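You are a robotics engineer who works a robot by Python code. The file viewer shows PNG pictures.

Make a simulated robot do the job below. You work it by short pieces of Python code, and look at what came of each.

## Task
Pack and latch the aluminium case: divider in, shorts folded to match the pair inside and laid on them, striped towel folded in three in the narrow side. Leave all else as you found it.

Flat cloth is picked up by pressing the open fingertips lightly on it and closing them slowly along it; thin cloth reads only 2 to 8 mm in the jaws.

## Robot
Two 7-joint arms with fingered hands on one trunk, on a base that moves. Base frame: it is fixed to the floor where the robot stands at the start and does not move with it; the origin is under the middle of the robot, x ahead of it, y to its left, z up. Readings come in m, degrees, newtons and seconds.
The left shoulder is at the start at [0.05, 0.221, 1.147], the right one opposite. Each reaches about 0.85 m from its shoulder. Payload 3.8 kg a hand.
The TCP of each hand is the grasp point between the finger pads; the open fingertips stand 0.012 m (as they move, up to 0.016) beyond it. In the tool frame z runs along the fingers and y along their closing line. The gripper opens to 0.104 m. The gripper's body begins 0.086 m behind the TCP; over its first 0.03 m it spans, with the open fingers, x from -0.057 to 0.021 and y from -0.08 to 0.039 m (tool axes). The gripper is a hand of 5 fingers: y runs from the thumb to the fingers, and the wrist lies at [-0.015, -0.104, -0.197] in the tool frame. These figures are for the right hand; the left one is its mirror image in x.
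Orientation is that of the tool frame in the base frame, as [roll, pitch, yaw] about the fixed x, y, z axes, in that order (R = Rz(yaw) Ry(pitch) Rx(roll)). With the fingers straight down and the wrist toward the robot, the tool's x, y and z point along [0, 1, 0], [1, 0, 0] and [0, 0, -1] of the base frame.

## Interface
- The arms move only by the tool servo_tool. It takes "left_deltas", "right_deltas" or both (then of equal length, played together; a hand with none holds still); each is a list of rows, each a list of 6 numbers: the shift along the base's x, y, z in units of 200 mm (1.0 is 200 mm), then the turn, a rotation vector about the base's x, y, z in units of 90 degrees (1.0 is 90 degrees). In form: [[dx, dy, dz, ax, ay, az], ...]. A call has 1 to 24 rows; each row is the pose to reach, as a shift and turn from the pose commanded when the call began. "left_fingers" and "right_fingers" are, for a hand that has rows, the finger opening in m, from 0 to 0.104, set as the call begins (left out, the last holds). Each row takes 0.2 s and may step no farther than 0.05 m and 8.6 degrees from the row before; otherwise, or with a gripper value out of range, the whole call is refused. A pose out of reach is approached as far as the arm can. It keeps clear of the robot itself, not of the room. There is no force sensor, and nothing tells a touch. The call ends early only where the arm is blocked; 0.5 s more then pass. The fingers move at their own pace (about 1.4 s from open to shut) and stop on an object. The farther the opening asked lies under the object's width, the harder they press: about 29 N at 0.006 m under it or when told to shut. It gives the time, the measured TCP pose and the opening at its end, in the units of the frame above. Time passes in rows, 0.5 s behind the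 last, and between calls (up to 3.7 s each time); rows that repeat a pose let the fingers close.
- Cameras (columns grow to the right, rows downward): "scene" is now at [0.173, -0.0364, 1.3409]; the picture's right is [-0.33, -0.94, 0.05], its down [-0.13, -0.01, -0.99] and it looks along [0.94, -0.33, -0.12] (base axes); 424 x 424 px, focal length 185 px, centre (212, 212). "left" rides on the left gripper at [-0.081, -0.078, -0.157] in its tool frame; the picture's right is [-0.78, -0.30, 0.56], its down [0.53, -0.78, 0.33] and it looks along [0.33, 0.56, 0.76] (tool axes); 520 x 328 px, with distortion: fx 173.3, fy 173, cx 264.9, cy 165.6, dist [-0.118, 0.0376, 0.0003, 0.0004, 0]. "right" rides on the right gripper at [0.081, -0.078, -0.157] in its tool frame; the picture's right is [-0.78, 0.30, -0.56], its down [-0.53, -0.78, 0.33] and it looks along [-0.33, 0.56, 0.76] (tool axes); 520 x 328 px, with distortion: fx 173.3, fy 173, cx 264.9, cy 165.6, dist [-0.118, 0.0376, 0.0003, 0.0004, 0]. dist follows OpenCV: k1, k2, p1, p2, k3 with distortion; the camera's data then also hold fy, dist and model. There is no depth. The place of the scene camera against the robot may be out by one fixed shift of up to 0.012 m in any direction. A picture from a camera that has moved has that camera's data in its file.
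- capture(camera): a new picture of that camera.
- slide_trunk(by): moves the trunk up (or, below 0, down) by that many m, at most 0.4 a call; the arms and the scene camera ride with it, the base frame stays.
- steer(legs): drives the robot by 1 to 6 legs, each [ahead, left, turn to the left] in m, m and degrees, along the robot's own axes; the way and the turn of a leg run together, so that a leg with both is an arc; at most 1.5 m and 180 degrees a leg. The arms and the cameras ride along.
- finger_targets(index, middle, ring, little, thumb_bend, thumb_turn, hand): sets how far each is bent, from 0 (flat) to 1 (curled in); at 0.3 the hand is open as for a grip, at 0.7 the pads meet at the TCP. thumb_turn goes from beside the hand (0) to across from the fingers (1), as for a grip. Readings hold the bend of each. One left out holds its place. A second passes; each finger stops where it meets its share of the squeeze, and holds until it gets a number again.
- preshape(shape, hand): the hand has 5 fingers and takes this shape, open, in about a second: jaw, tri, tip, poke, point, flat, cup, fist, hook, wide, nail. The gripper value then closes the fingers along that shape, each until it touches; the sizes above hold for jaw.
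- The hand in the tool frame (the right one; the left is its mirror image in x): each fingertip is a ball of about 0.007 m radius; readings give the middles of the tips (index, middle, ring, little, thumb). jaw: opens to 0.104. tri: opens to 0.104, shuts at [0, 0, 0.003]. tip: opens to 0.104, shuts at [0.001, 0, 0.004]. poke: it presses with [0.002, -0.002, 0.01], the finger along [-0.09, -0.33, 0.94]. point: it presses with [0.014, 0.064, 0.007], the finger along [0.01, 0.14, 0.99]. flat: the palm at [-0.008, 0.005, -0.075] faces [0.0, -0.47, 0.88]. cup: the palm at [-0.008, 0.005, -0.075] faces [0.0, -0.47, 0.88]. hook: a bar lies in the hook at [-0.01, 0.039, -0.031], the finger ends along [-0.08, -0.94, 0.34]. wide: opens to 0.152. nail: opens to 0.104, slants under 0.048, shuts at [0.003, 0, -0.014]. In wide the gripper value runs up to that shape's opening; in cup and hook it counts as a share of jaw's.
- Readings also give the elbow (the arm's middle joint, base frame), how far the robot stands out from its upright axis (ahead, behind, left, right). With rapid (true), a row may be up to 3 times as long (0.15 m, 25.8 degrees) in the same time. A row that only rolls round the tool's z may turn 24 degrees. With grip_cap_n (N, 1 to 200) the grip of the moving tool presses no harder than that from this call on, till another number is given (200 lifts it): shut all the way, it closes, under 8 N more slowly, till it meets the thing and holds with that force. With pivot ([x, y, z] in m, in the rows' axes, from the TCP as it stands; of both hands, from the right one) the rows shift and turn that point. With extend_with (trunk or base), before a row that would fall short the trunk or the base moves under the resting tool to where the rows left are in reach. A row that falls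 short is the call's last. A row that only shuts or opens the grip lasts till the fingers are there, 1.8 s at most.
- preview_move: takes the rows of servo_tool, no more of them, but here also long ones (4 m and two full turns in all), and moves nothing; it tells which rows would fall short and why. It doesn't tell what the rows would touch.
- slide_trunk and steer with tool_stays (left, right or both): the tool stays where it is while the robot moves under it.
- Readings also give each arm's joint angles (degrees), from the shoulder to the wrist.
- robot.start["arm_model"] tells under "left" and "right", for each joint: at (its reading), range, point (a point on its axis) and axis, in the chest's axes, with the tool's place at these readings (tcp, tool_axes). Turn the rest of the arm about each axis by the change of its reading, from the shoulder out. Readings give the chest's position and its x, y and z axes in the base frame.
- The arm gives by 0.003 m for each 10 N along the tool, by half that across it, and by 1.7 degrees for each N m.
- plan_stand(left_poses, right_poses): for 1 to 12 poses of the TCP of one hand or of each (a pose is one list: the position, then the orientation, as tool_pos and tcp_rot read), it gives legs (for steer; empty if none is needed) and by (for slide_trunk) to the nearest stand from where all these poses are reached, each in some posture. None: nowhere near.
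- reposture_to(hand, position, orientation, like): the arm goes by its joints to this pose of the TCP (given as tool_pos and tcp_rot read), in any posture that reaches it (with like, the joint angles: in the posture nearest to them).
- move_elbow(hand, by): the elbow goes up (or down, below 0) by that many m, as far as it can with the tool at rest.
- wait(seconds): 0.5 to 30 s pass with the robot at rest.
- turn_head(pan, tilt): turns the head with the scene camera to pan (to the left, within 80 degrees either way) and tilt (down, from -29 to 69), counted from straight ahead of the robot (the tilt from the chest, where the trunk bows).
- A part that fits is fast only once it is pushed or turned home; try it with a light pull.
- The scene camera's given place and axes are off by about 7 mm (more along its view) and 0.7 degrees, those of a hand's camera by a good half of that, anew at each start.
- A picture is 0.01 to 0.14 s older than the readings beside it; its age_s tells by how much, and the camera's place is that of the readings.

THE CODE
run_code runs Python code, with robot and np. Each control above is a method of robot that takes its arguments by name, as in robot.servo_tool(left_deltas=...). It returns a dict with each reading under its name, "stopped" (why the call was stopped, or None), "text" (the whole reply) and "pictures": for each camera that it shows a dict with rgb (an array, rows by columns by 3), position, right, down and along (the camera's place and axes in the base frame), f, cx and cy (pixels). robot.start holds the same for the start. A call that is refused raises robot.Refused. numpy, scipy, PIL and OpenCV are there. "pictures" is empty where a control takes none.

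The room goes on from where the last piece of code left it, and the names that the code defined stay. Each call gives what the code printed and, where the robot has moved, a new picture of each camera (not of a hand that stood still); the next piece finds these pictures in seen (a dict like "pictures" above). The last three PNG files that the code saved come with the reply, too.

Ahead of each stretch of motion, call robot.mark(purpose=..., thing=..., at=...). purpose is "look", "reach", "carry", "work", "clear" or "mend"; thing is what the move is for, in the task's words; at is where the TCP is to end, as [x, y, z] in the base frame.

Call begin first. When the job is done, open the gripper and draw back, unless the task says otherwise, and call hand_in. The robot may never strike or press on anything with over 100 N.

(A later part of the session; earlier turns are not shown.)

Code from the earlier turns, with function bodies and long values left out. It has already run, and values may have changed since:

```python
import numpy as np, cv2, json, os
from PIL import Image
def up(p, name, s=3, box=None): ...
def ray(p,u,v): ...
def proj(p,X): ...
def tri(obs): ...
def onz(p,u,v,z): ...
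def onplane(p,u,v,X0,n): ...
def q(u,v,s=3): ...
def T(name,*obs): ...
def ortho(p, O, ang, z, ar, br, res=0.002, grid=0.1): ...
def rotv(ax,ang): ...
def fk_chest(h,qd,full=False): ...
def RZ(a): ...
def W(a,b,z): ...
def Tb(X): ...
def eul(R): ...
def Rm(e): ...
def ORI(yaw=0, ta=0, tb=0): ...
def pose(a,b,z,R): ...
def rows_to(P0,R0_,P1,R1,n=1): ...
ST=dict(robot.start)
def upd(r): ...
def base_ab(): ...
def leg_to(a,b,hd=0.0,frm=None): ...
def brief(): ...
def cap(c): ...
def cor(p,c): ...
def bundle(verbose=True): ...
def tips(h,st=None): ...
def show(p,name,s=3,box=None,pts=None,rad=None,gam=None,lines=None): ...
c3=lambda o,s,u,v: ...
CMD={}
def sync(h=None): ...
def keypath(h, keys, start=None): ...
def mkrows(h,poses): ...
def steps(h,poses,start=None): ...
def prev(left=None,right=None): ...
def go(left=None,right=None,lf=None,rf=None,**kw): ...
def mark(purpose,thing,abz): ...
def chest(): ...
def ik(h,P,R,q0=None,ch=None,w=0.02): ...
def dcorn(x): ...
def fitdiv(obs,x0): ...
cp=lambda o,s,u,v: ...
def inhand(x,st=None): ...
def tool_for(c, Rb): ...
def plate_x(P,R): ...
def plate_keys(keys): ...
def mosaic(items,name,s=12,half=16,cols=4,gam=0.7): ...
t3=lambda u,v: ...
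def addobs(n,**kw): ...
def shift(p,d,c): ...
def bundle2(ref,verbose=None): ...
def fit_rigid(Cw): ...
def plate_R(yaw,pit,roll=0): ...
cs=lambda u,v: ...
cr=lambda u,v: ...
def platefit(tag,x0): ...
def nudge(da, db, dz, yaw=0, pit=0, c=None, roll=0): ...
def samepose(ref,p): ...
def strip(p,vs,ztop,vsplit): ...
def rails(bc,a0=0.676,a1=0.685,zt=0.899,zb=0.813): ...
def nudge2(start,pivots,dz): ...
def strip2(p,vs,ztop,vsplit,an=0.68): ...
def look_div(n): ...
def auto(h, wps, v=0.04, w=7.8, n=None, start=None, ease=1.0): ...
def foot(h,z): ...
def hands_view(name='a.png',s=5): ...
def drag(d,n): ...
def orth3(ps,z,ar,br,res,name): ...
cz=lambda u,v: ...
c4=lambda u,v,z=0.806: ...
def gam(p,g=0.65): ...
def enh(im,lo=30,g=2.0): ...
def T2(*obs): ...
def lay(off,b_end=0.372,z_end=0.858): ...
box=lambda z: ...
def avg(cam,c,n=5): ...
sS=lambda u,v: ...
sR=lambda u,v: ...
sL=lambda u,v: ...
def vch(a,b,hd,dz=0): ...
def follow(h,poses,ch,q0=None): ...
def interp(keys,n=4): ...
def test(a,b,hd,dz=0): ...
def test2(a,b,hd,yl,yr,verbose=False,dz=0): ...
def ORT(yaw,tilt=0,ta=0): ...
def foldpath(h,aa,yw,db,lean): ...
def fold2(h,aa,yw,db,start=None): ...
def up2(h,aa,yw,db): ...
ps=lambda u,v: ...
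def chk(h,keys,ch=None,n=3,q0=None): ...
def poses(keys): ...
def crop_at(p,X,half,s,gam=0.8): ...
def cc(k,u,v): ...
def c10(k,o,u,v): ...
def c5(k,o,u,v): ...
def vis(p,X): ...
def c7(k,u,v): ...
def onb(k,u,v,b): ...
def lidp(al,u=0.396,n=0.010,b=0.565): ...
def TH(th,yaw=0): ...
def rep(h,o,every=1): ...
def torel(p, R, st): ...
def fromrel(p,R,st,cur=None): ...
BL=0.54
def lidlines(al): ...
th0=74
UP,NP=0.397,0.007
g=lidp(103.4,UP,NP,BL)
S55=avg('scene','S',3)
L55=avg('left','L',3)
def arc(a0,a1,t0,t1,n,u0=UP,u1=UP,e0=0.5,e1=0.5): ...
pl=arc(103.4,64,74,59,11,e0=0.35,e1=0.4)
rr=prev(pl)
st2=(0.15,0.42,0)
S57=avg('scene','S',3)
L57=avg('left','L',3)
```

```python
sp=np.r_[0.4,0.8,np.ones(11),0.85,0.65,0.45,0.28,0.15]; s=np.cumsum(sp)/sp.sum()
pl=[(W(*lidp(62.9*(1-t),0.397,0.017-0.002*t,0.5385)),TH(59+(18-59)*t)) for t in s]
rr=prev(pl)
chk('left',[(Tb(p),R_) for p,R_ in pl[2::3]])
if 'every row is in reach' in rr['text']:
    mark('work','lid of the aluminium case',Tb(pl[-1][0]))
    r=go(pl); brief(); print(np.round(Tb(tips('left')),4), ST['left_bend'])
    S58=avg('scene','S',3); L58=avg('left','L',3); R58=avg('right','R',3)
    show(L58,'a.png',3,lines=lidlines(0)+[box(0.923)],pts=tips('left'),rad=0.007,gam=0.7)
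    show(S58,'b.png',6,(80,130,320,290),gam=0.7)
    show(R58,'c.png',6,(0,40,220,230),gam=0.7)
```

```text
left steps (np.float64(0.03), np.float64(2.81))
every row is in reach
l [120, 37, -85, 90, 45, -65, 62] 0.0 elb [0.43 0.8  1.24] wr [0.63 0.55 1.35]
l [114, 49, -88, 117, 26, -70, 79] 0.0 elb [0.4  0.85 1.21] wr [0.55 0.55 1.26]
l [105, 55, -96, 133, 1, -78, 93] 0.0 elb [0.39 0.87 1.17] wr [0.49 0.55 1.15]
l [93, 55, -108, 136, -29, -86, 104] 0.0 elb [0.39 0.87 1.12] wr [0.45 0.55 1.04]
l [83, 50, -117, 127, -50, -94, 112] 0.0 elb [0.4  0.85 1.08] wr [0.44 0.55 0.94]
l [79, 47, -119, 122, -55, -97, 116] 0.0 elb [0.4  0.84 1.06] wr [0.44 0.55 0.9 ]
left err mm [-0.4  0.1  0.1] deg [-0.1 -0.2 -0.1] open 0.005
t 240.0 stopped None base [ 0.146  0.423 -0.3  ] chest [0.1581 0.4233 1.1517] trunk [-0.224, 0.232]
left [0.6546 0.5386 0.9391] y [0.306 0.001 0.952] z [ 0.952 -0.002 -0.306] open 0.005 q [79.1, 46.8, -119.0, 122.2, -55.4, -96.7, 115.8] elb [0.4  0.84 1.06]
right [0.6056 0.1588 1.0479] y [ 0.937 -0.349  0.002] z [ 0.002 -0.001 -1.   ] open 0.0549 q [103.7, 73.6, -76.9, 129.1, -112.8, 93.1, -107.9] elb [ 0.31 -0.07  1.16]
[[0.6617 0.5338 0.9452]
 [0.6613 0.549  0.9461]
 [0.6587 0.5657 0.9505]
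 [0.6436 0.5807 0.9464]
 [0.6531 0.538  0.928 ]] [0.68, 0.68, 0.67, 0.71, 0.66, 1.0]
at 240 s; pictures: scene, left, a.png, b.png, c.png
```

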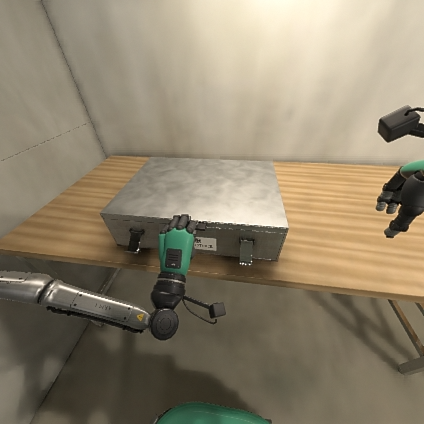

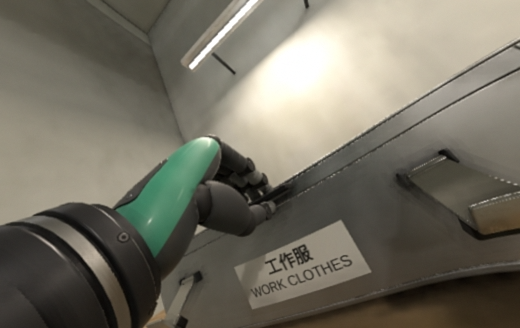

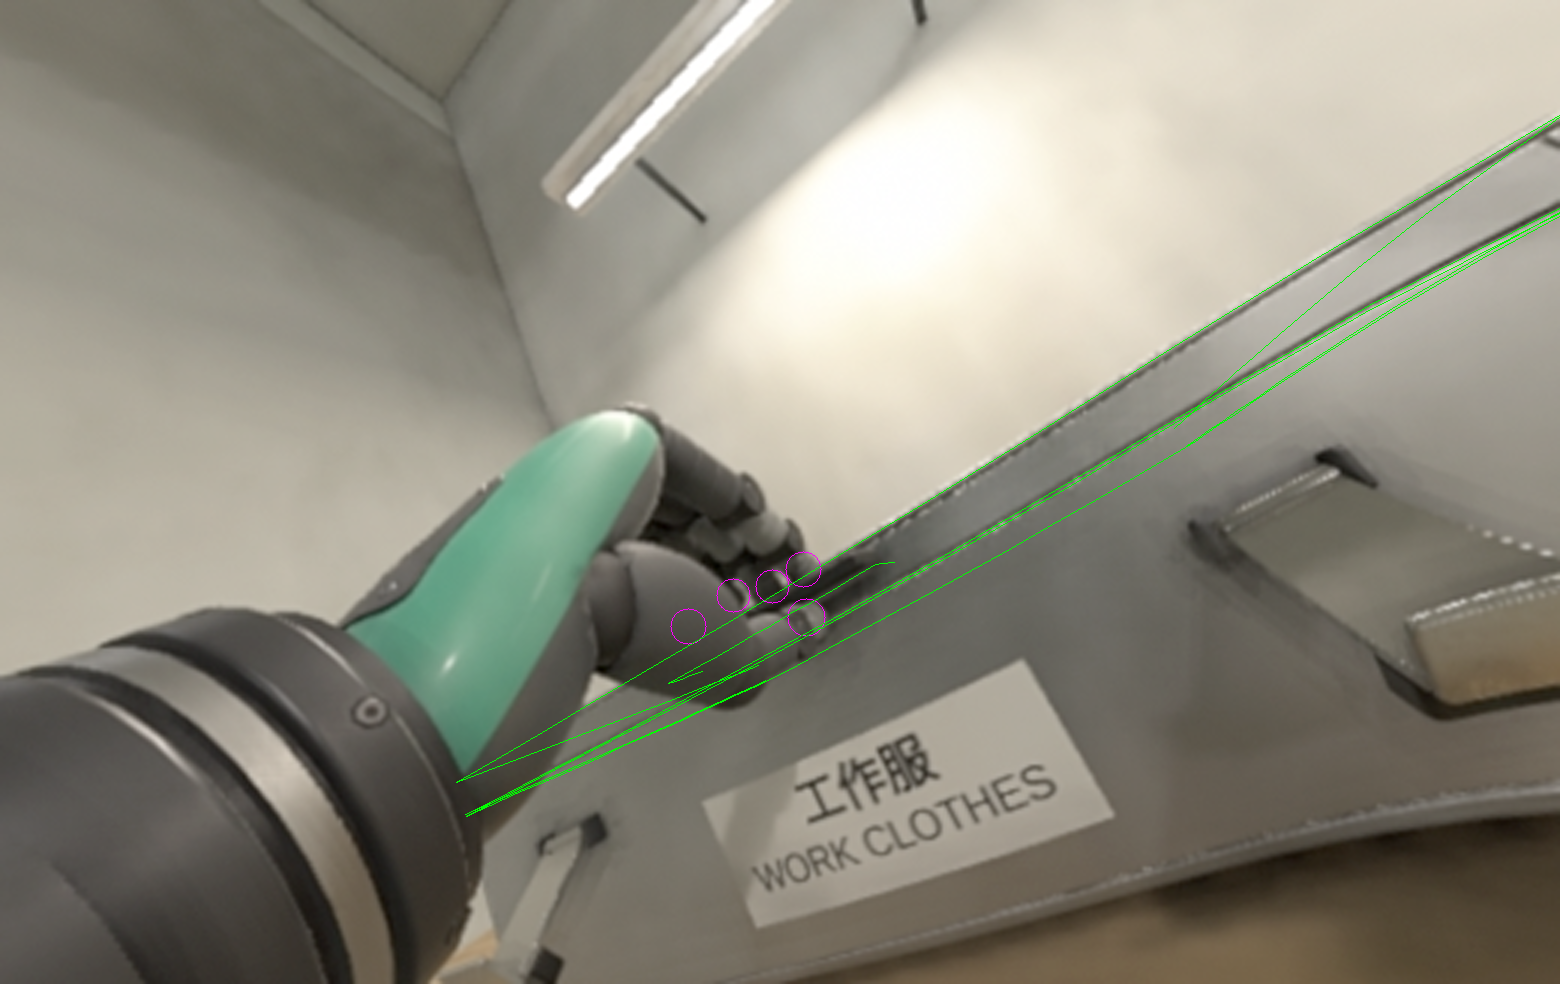

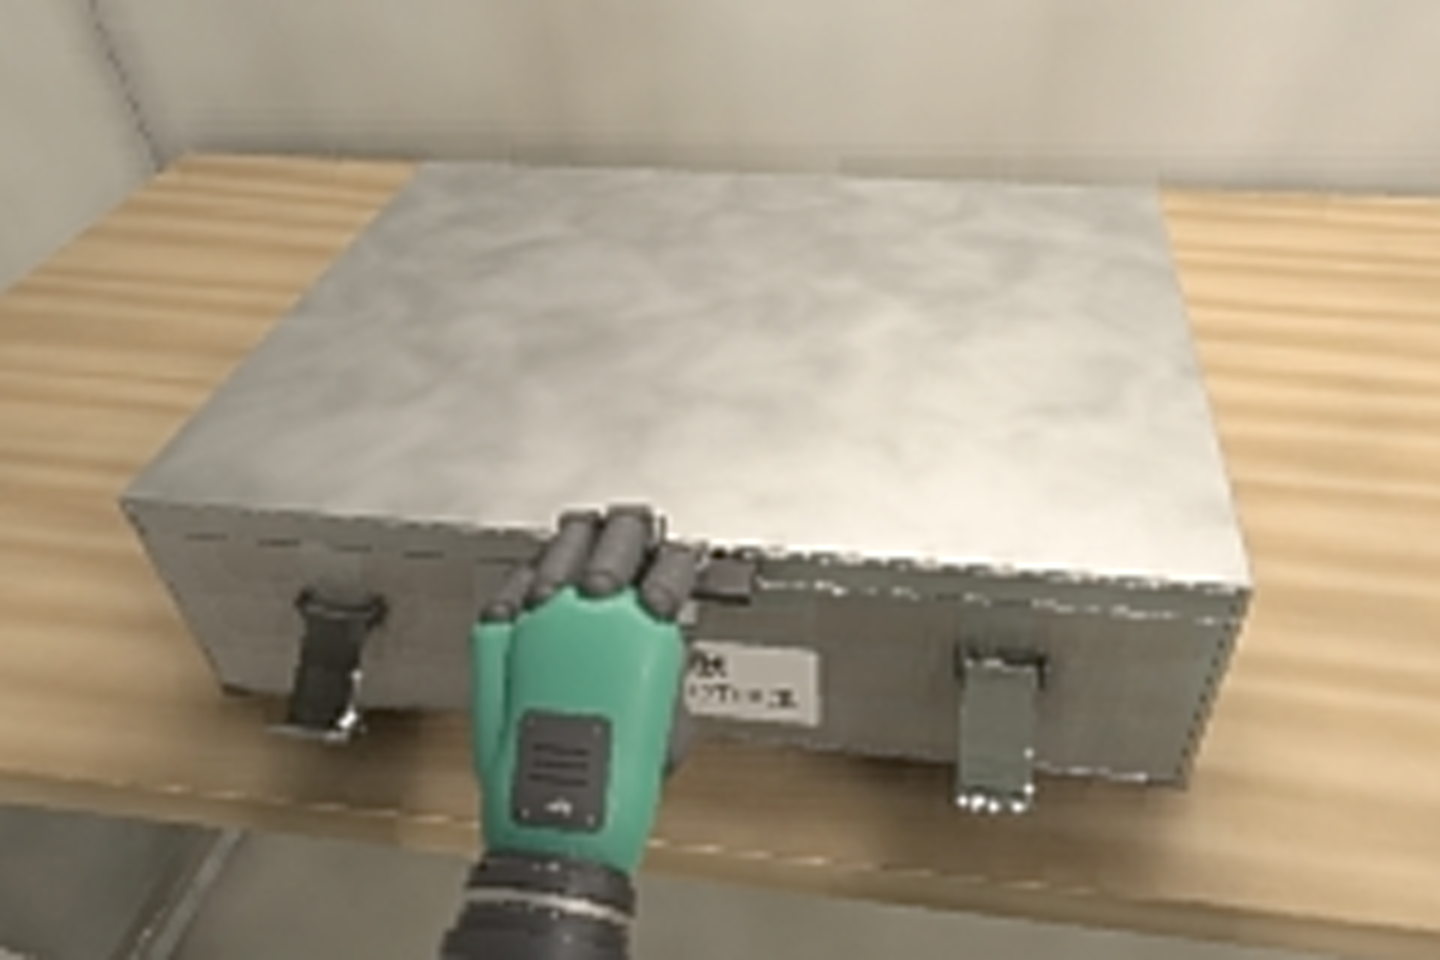

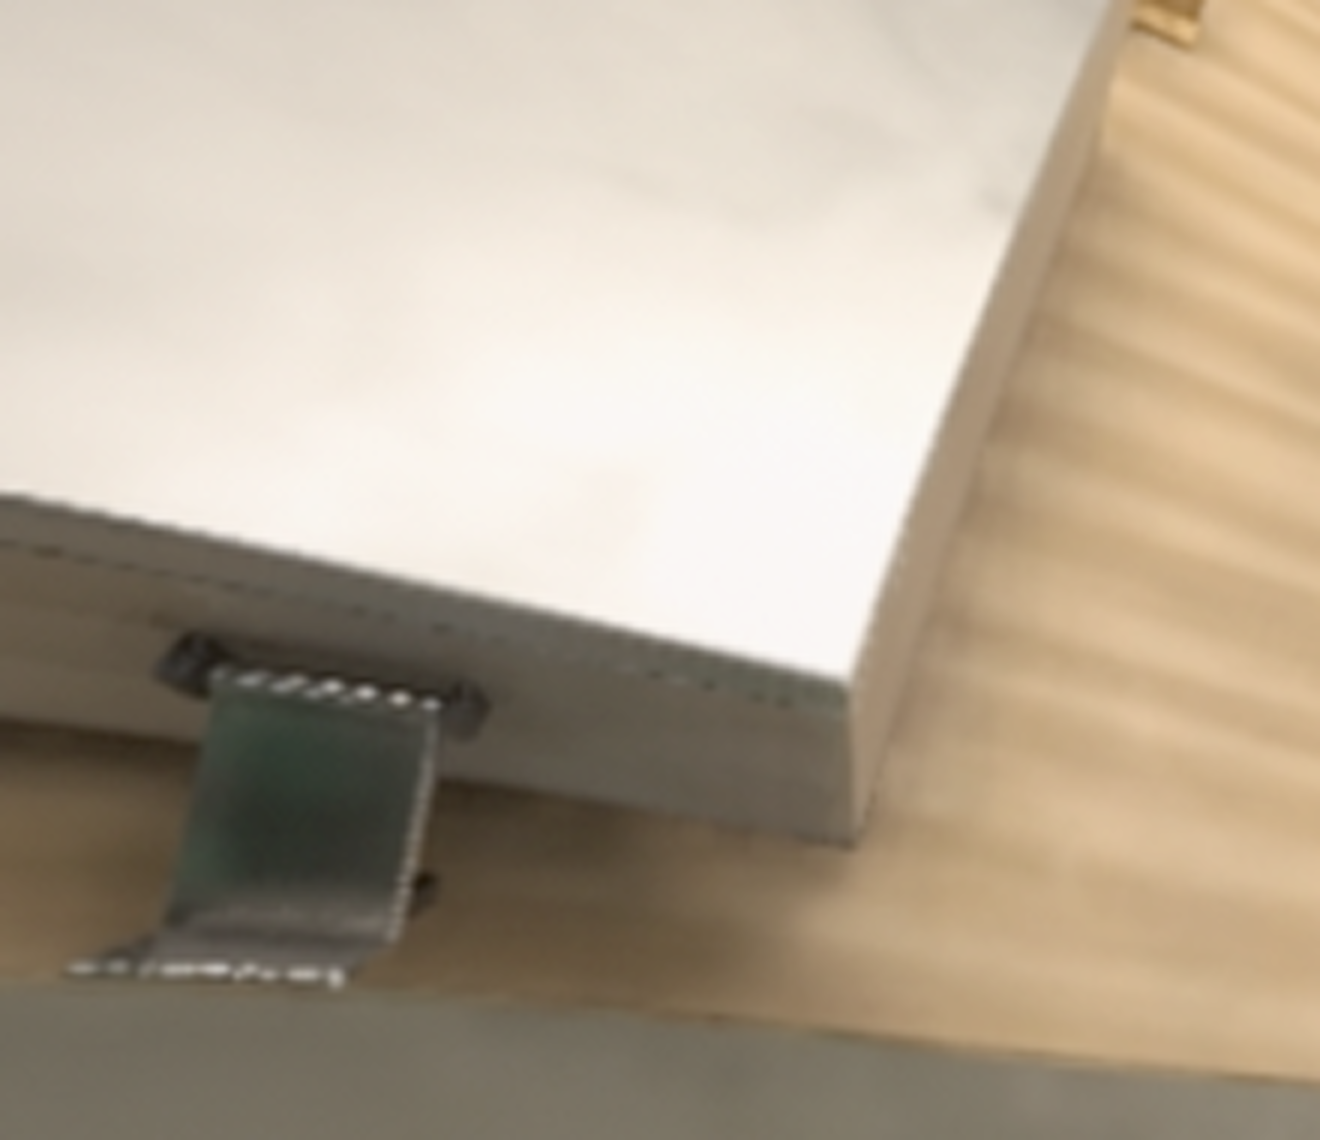

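```python
TT=np.array([0,-0.06,0.002])
def thp(a,b,z,R): return (list(np.array([a,b,z])-Tb(R@TT)),R)
RR=TH(6,-10)
keys=[([0.625,0.536,0.938],TH(17,0)),([0.583,0.49,0.92],TH(12,-5)),thp(0.572,0.42,0.836,RR),thp(0.595,0.397,0.832,RR),thp(0.630,0.393,0.832,RR)]
pl=keypath('left',[(n,)+k for n,k in zip([3,5,8,10,12],keys)])
for p,R_ in pl: print(np.round(Tb(p+R_@TT),3),end=' ')
rr=prev(pl)
chk('left',[(Tb(p),R_) for p,R_ in pl[2::3]])
if 'every row is in reach' in rr['text']:
    mark('reach','right latch of the aluminium case',Tb(pl[-1][0]))
    r=go(pl,lf=0.104); brief(); print(np.round(Tb(tips('left')),4), ST['left_bend'])
    S59=avg('scene','S',3); L59=avg('left','L',3); R59=avg('right','R',3)
    def latchlines(bc,g):
        g=np.radians(g); e=np.array([-np.cos(g),np.sin(g)]); nn=np.array([np.sin(g),np.cos(g)])
        f=lambda r_,t,b:W(0.662+r_*e[0]+t*nn[0],b,0.892+r_*e[1]+t*nn[1])
        return [[f(0,0,b),f(0.046,0,b),f(0.046,-0.014,b),f(0.055,-0.014,b),f(0.055,0,b),f(0.059,0,b),f(0.059,0.026,b)] for b in(bc-0.015,bc+0.015)]
    show(L59,'a.png',6,(170,100,420,300),lines=latchlines(0.394,-33.5),pts=tips('left'),rad=0.007,gam=0.7)
    show(R59,'c.png',6,(0,90,200,280),lines=latchlines(0.394,-33.5),pts=tips('left'),rad=0.007,gam=0.7)
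```

```text
[0.632 0.538 0.881] [0.622 0.537 0.881] [0.609 0.536 0.88 ] [0.588 0.519 0.872] [0.573 0.491 0.861] [0.572 0.466 0.851] [0.572 0.44  0.842] [0.572 0.42  0.836] [0.58  0.406 0.833] [0.595 0.397 0.832] [0.615 0.394 0.832] [0.63  0.393 0.832] left steps (np.float64(0.0357), np.float64(4.18))
every row is in reach
l [77, 47, -121, 125, -59, -101, 113] 0.0 elb [0.4  0.84 1.06] wr [0.41 0.55 0.9 ]
l [70, 33, -124, 116, -71, -108, 112] 0.0 elb [0.42 0.78 1.01] wr [0.37 0.51 0.84]
l [66, 22, -122, 104, -72, -107, 114] 0.0 elb [0.43 0.73 0.99] wr [0.38 0.46 0.81]
l [68, 20, -119, 96, -68, -102, 119] 0.0 elb [0.44 0.72 0.99] wr [0.43 0.44 0.81]
left err mm [ 0.2 -1.2 -1.9] deg [ 0.2  0.1 -0.2] open 0.0976
t 243.5 stopped None base [ 0.146  0.422 -0.3  ] chest [0.1601 0.423  1.1492] trunk [-0.224, 0.232]
left [0.6345 0.391  0.89  ] y [ 0.104 -0.022  0.994] z [ 0.979 -0.176 -0.106] open 0.0976 q [57.3, 23.9, -106.6, 97.0, -77.7, -92.7, 115.3] elb [0.41 0.73 0.96]
right [0.607  0.1586 1.0485] y [ 0.937 -0.349 -0.   ] z [-0.  0. -1.] open 0.0549 q [103.9, 73.6, -76.7, 129.1, -112.6, 93.3, -107.9] elb [ 0.31 -0.07  1.17]
[[0.6425 0.3836 0.9462]
 [0.6471 0.3994 0.9491]
 [0.6459 0.4166 0.9496]
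 [0.6295 0.4352 0.9487]
 [0.6292 0.3929 0.8311]] [0.31, 0.3, 0.3, 0.3, 0.34, 0.97]
at 245 s; pictures: scene, left, a.png, c.png
```

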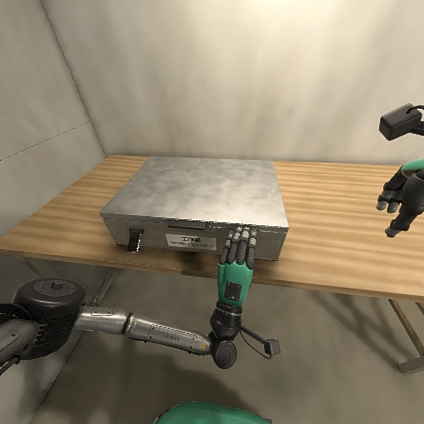

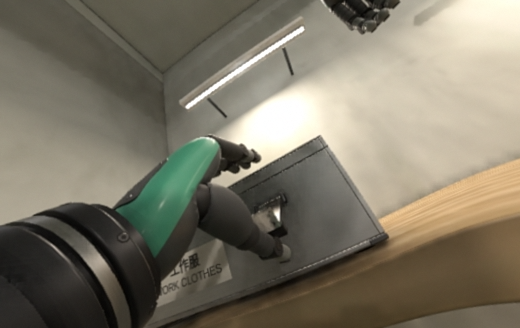

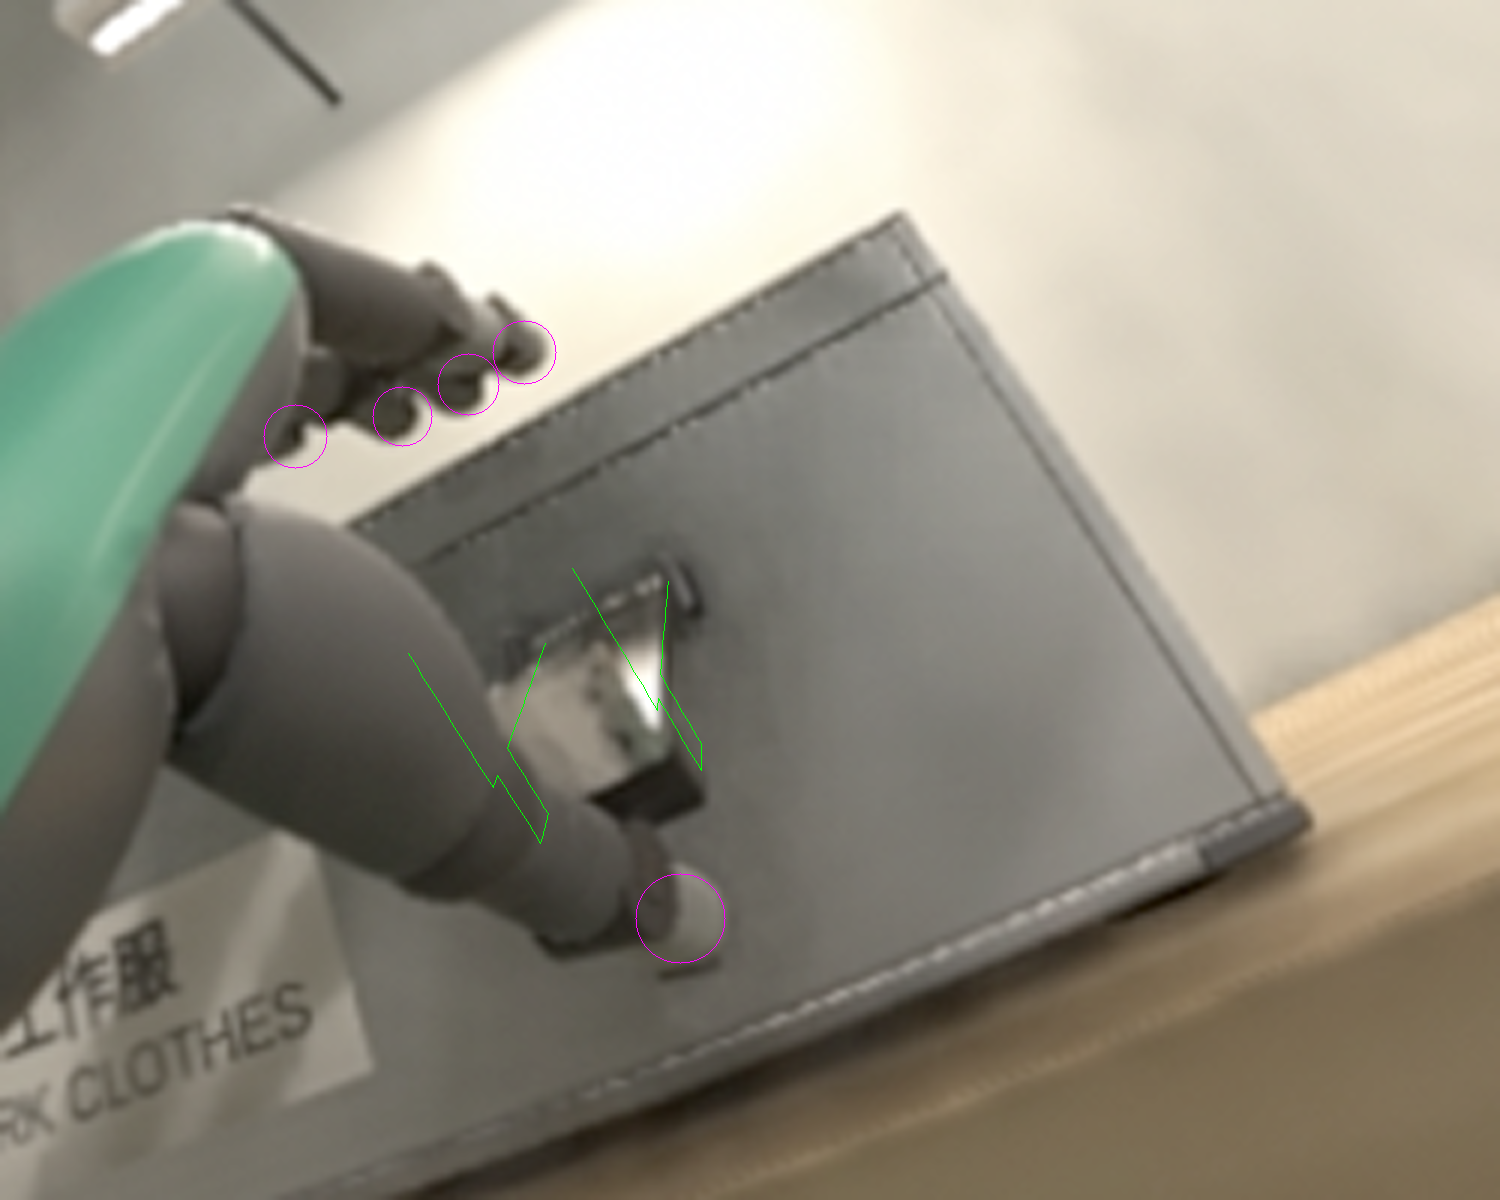

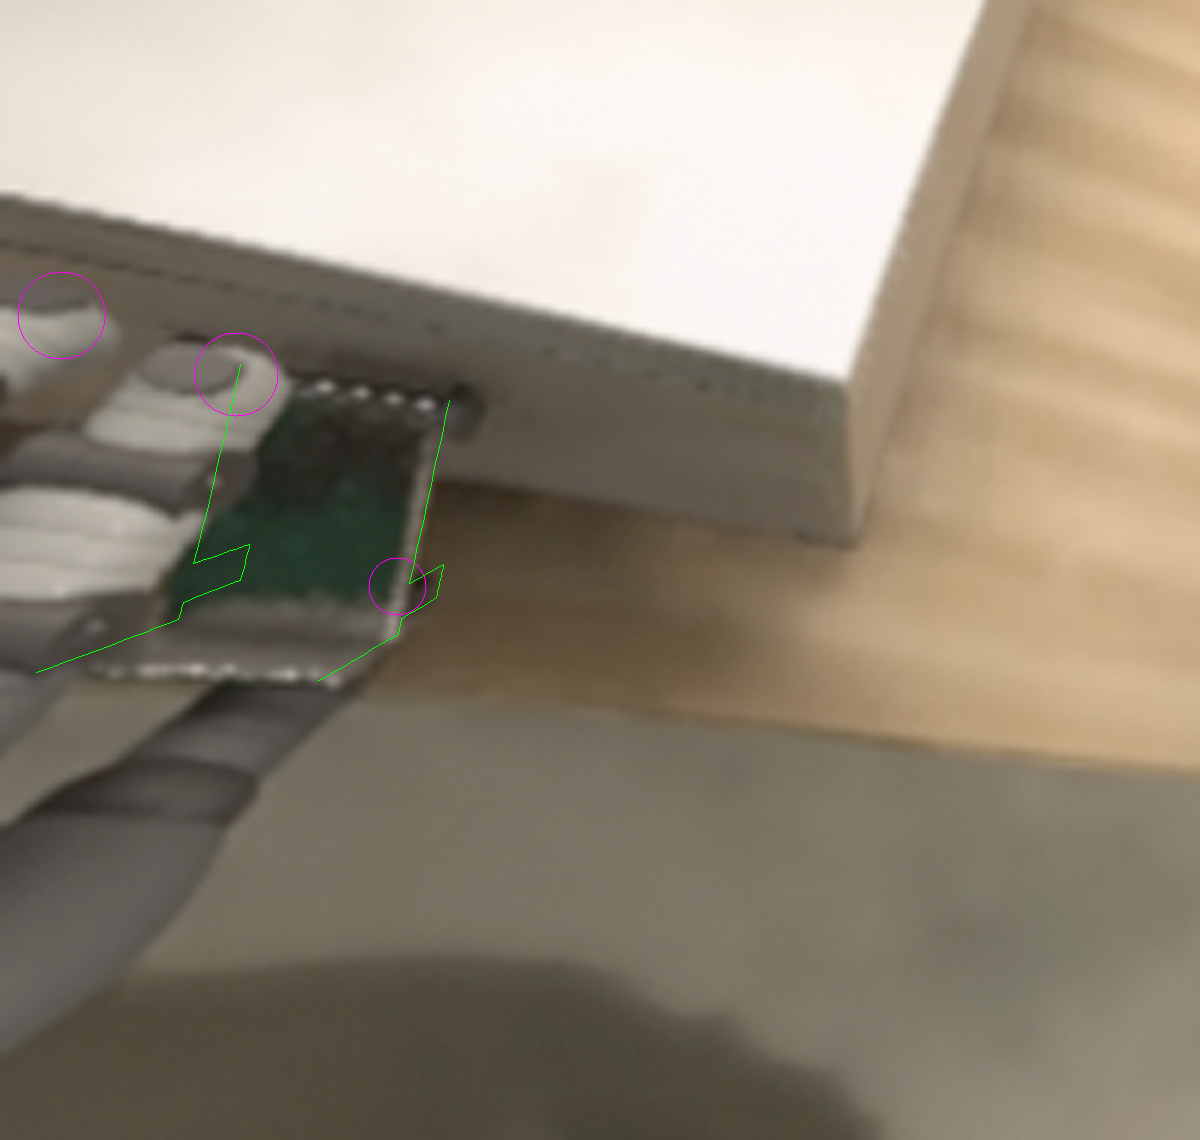

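```python
def sweep(bc,R,aend=0.650):
    keys=[thp(0.631,bc,0.858,R),thp(0.628,bc,0.884,R),thp(0.630,bc,0.905,R),thp(0.638,bc,0.920,R),thp(aend,bc,0.925,R)]
    return keypath('left',[(n,)+k for n,k in zip([2,4,6,8,10],keys)])
pl=sweep(0.394,RR)
rr=prev(pl)
if 'every row is in reach' in rr['text']:
    mark('work','right latch of the aluminium case',Tb(pl[-1][0]))
    r=go(pl); brief(); print(np.round(Tb(tips('left')),4), ST['left_bend'])
    S60=avg('scene','S',3); L60=avg('left','L',3); R60=avg('right','R',3)
    show(L60,'a.png',7,(190,130,400,320),lines=latchlines(0.394,90)+[box(0.923)],pts=tips('left'),rad=0.007,gam=0.7)
    show(R60,'c.png',6,(0,60,200,250),lines=latchlines(0.394,90),pts=tips('left'),rad=0.007,gam=0.7)
```

```text
left steps (np.float64(0.0146), np.float64(0.0))
every row is in reach
left err mm [ 0.2 -1.4 -0.8] deg [0.2 0.2 0.2] open 0.1013
t 249.8 stopped None base [ 0.146  0.422 -0.3  ] chest [0.1596 0.4225 1.1526] trunk [-0.224, 0.232]
left [0.6545 0.3919 0.9841] y [ 0.106 -0.022  0.994] z [ 0.98  -0.169 -0.108] open 0.1013 q [65.4, 28.8, -101.5, 110.1, -70.0, -87.7, 107.0] elb [0.43 0.76 1.  ]
right [0.6071 0.1585 1.0484] y [ 0.937 -0.349 -0.   ] z [-0.  0. -1.] open 0.0549 q [103.8, 73.6, -76.8, 129.1, -112.7, 93.2, -107.9] elb [ 0.3  -0.07  1.16]
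[[0.6626 0.3845 1.0403]
 [0.6671 0.4003 1.0432]
 [0.6658 0.4175 1.0437]
 [0.6492 0.436  1.0429]
 [0.6492 0.3936 0.9243]] [0.31, 0.3, 0.3, 0.3, 0.31, 0.97]
at 250 s; pictures: scene, left, a.png, c.png
```

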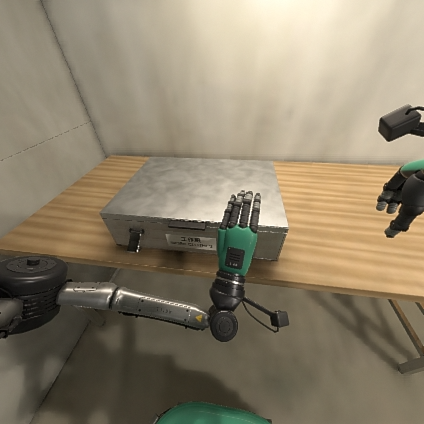

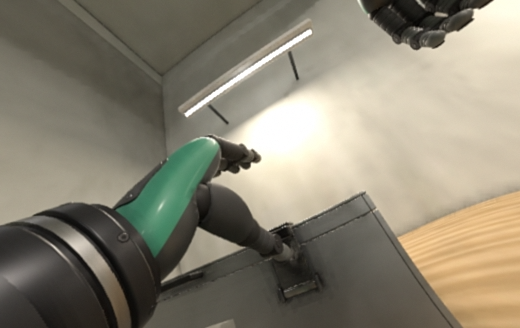

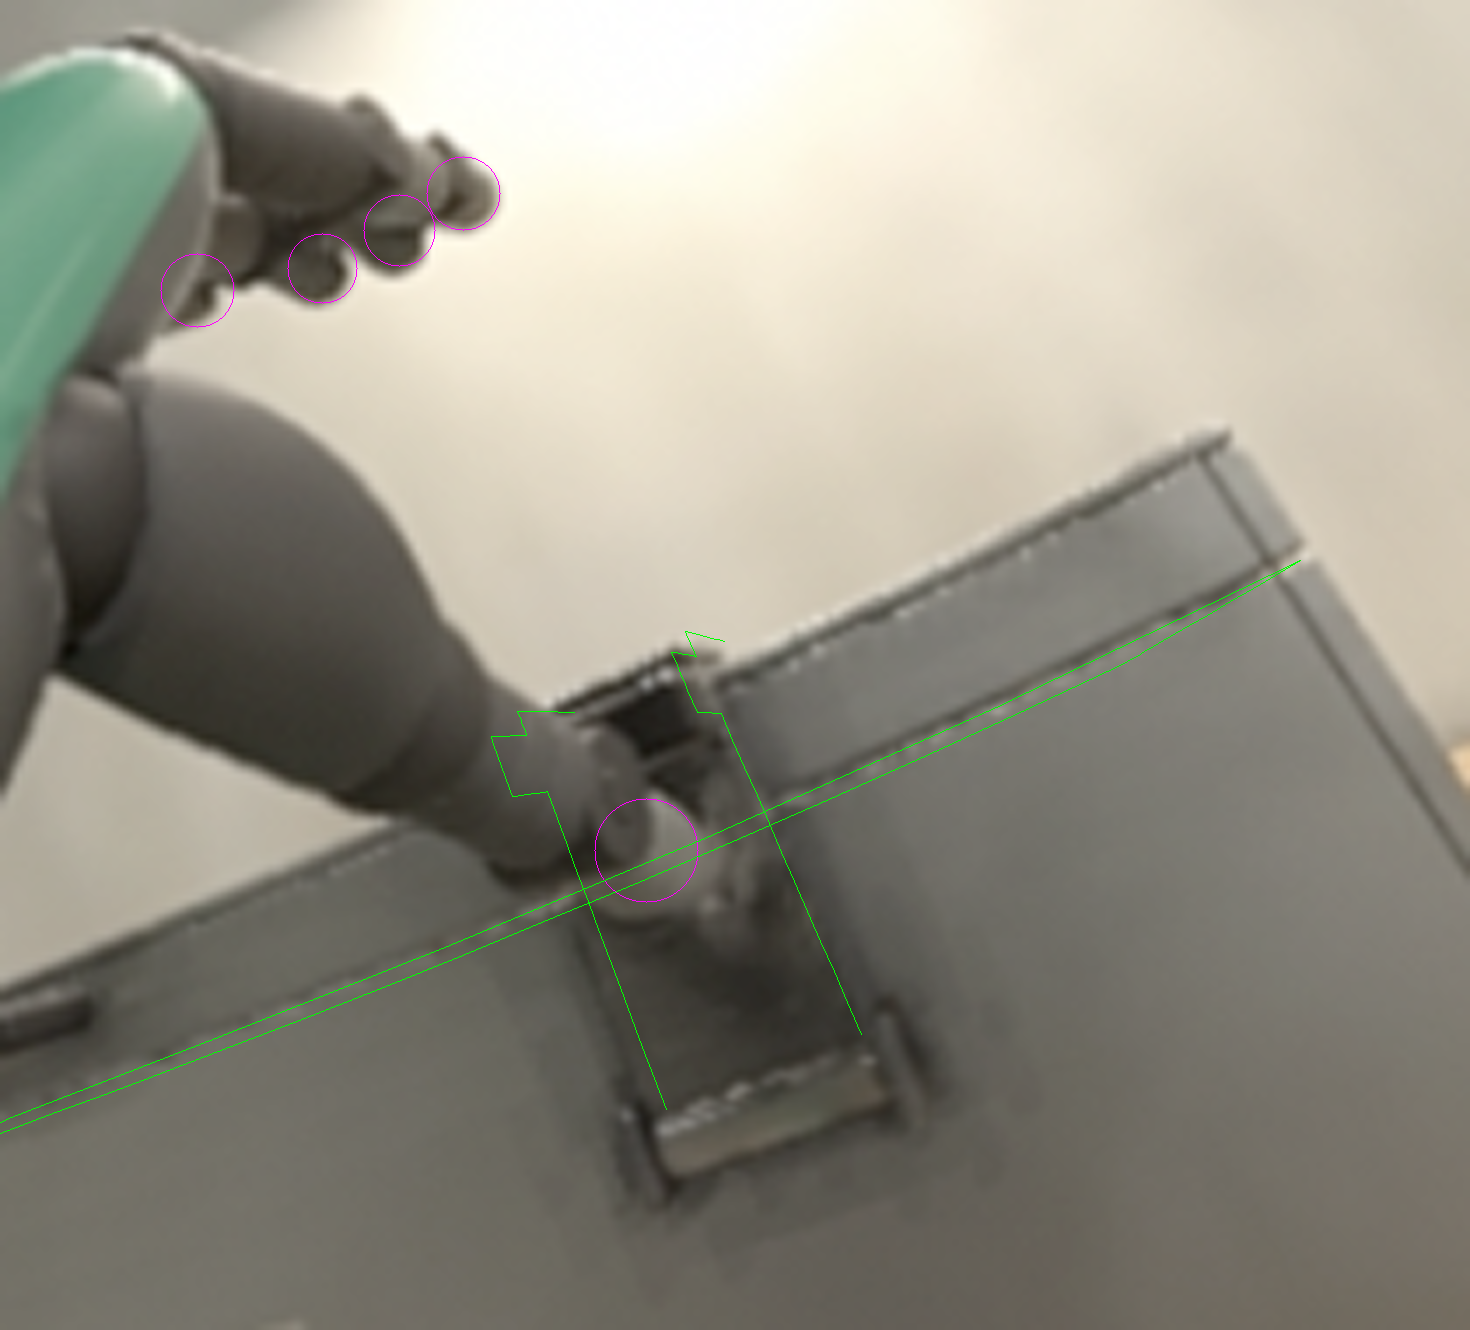

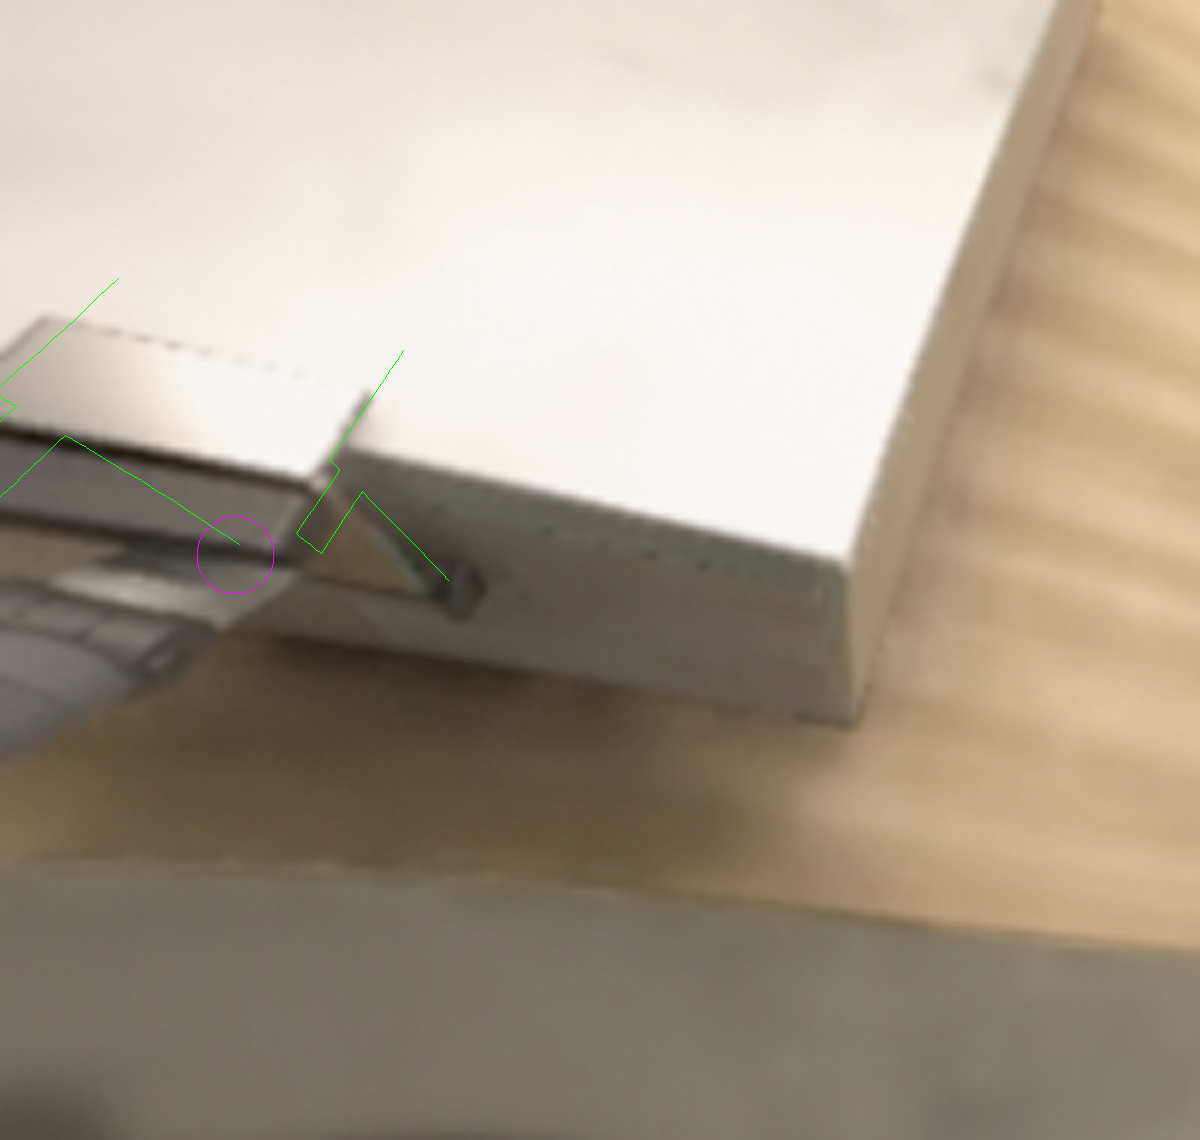

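```python
pl=poses([thp(0.653,0.394,0.925,RR),thp(0.6555,0.394,0.925,RR)])
mark('work','right latch of the aluminium case',Tb(pl[-1][0]))
r=go(pl); print(np.round(Tb(tips('left')),4), ST['left_bend'])
S61=avg('scene','S',3); L61=avg('left','L',3); R61=avg('right','R',3)
Image.fromarray(np.vstack([show(p,None,10,(0,100,150,190),gam=0.8) for p in(R60,R61)])).save('a.png')
Image.fromarray(np.hstack([show(p,None,10,(250,200,340,310),gam=0.6) for p in(L60,L61)])).save('b.png')
```

```text
left err mm [-1.8 -1.9 -1.2] deg [ 0.2  0.2 -0.1] open 0.1011
[[0.666  0.384  1.0399]
 [0.6706 0.3998 1.0428]
 [0.6694 0.417  1.0433]
 [0.6529 0.4356 1.0425]
 [0.6523 0.3926 0.9242]] [0.31, 0.3, 0.3, 0.3, 0.32, 0.97]
at 250 s; pictures: scene, left, a.png, b.png
```

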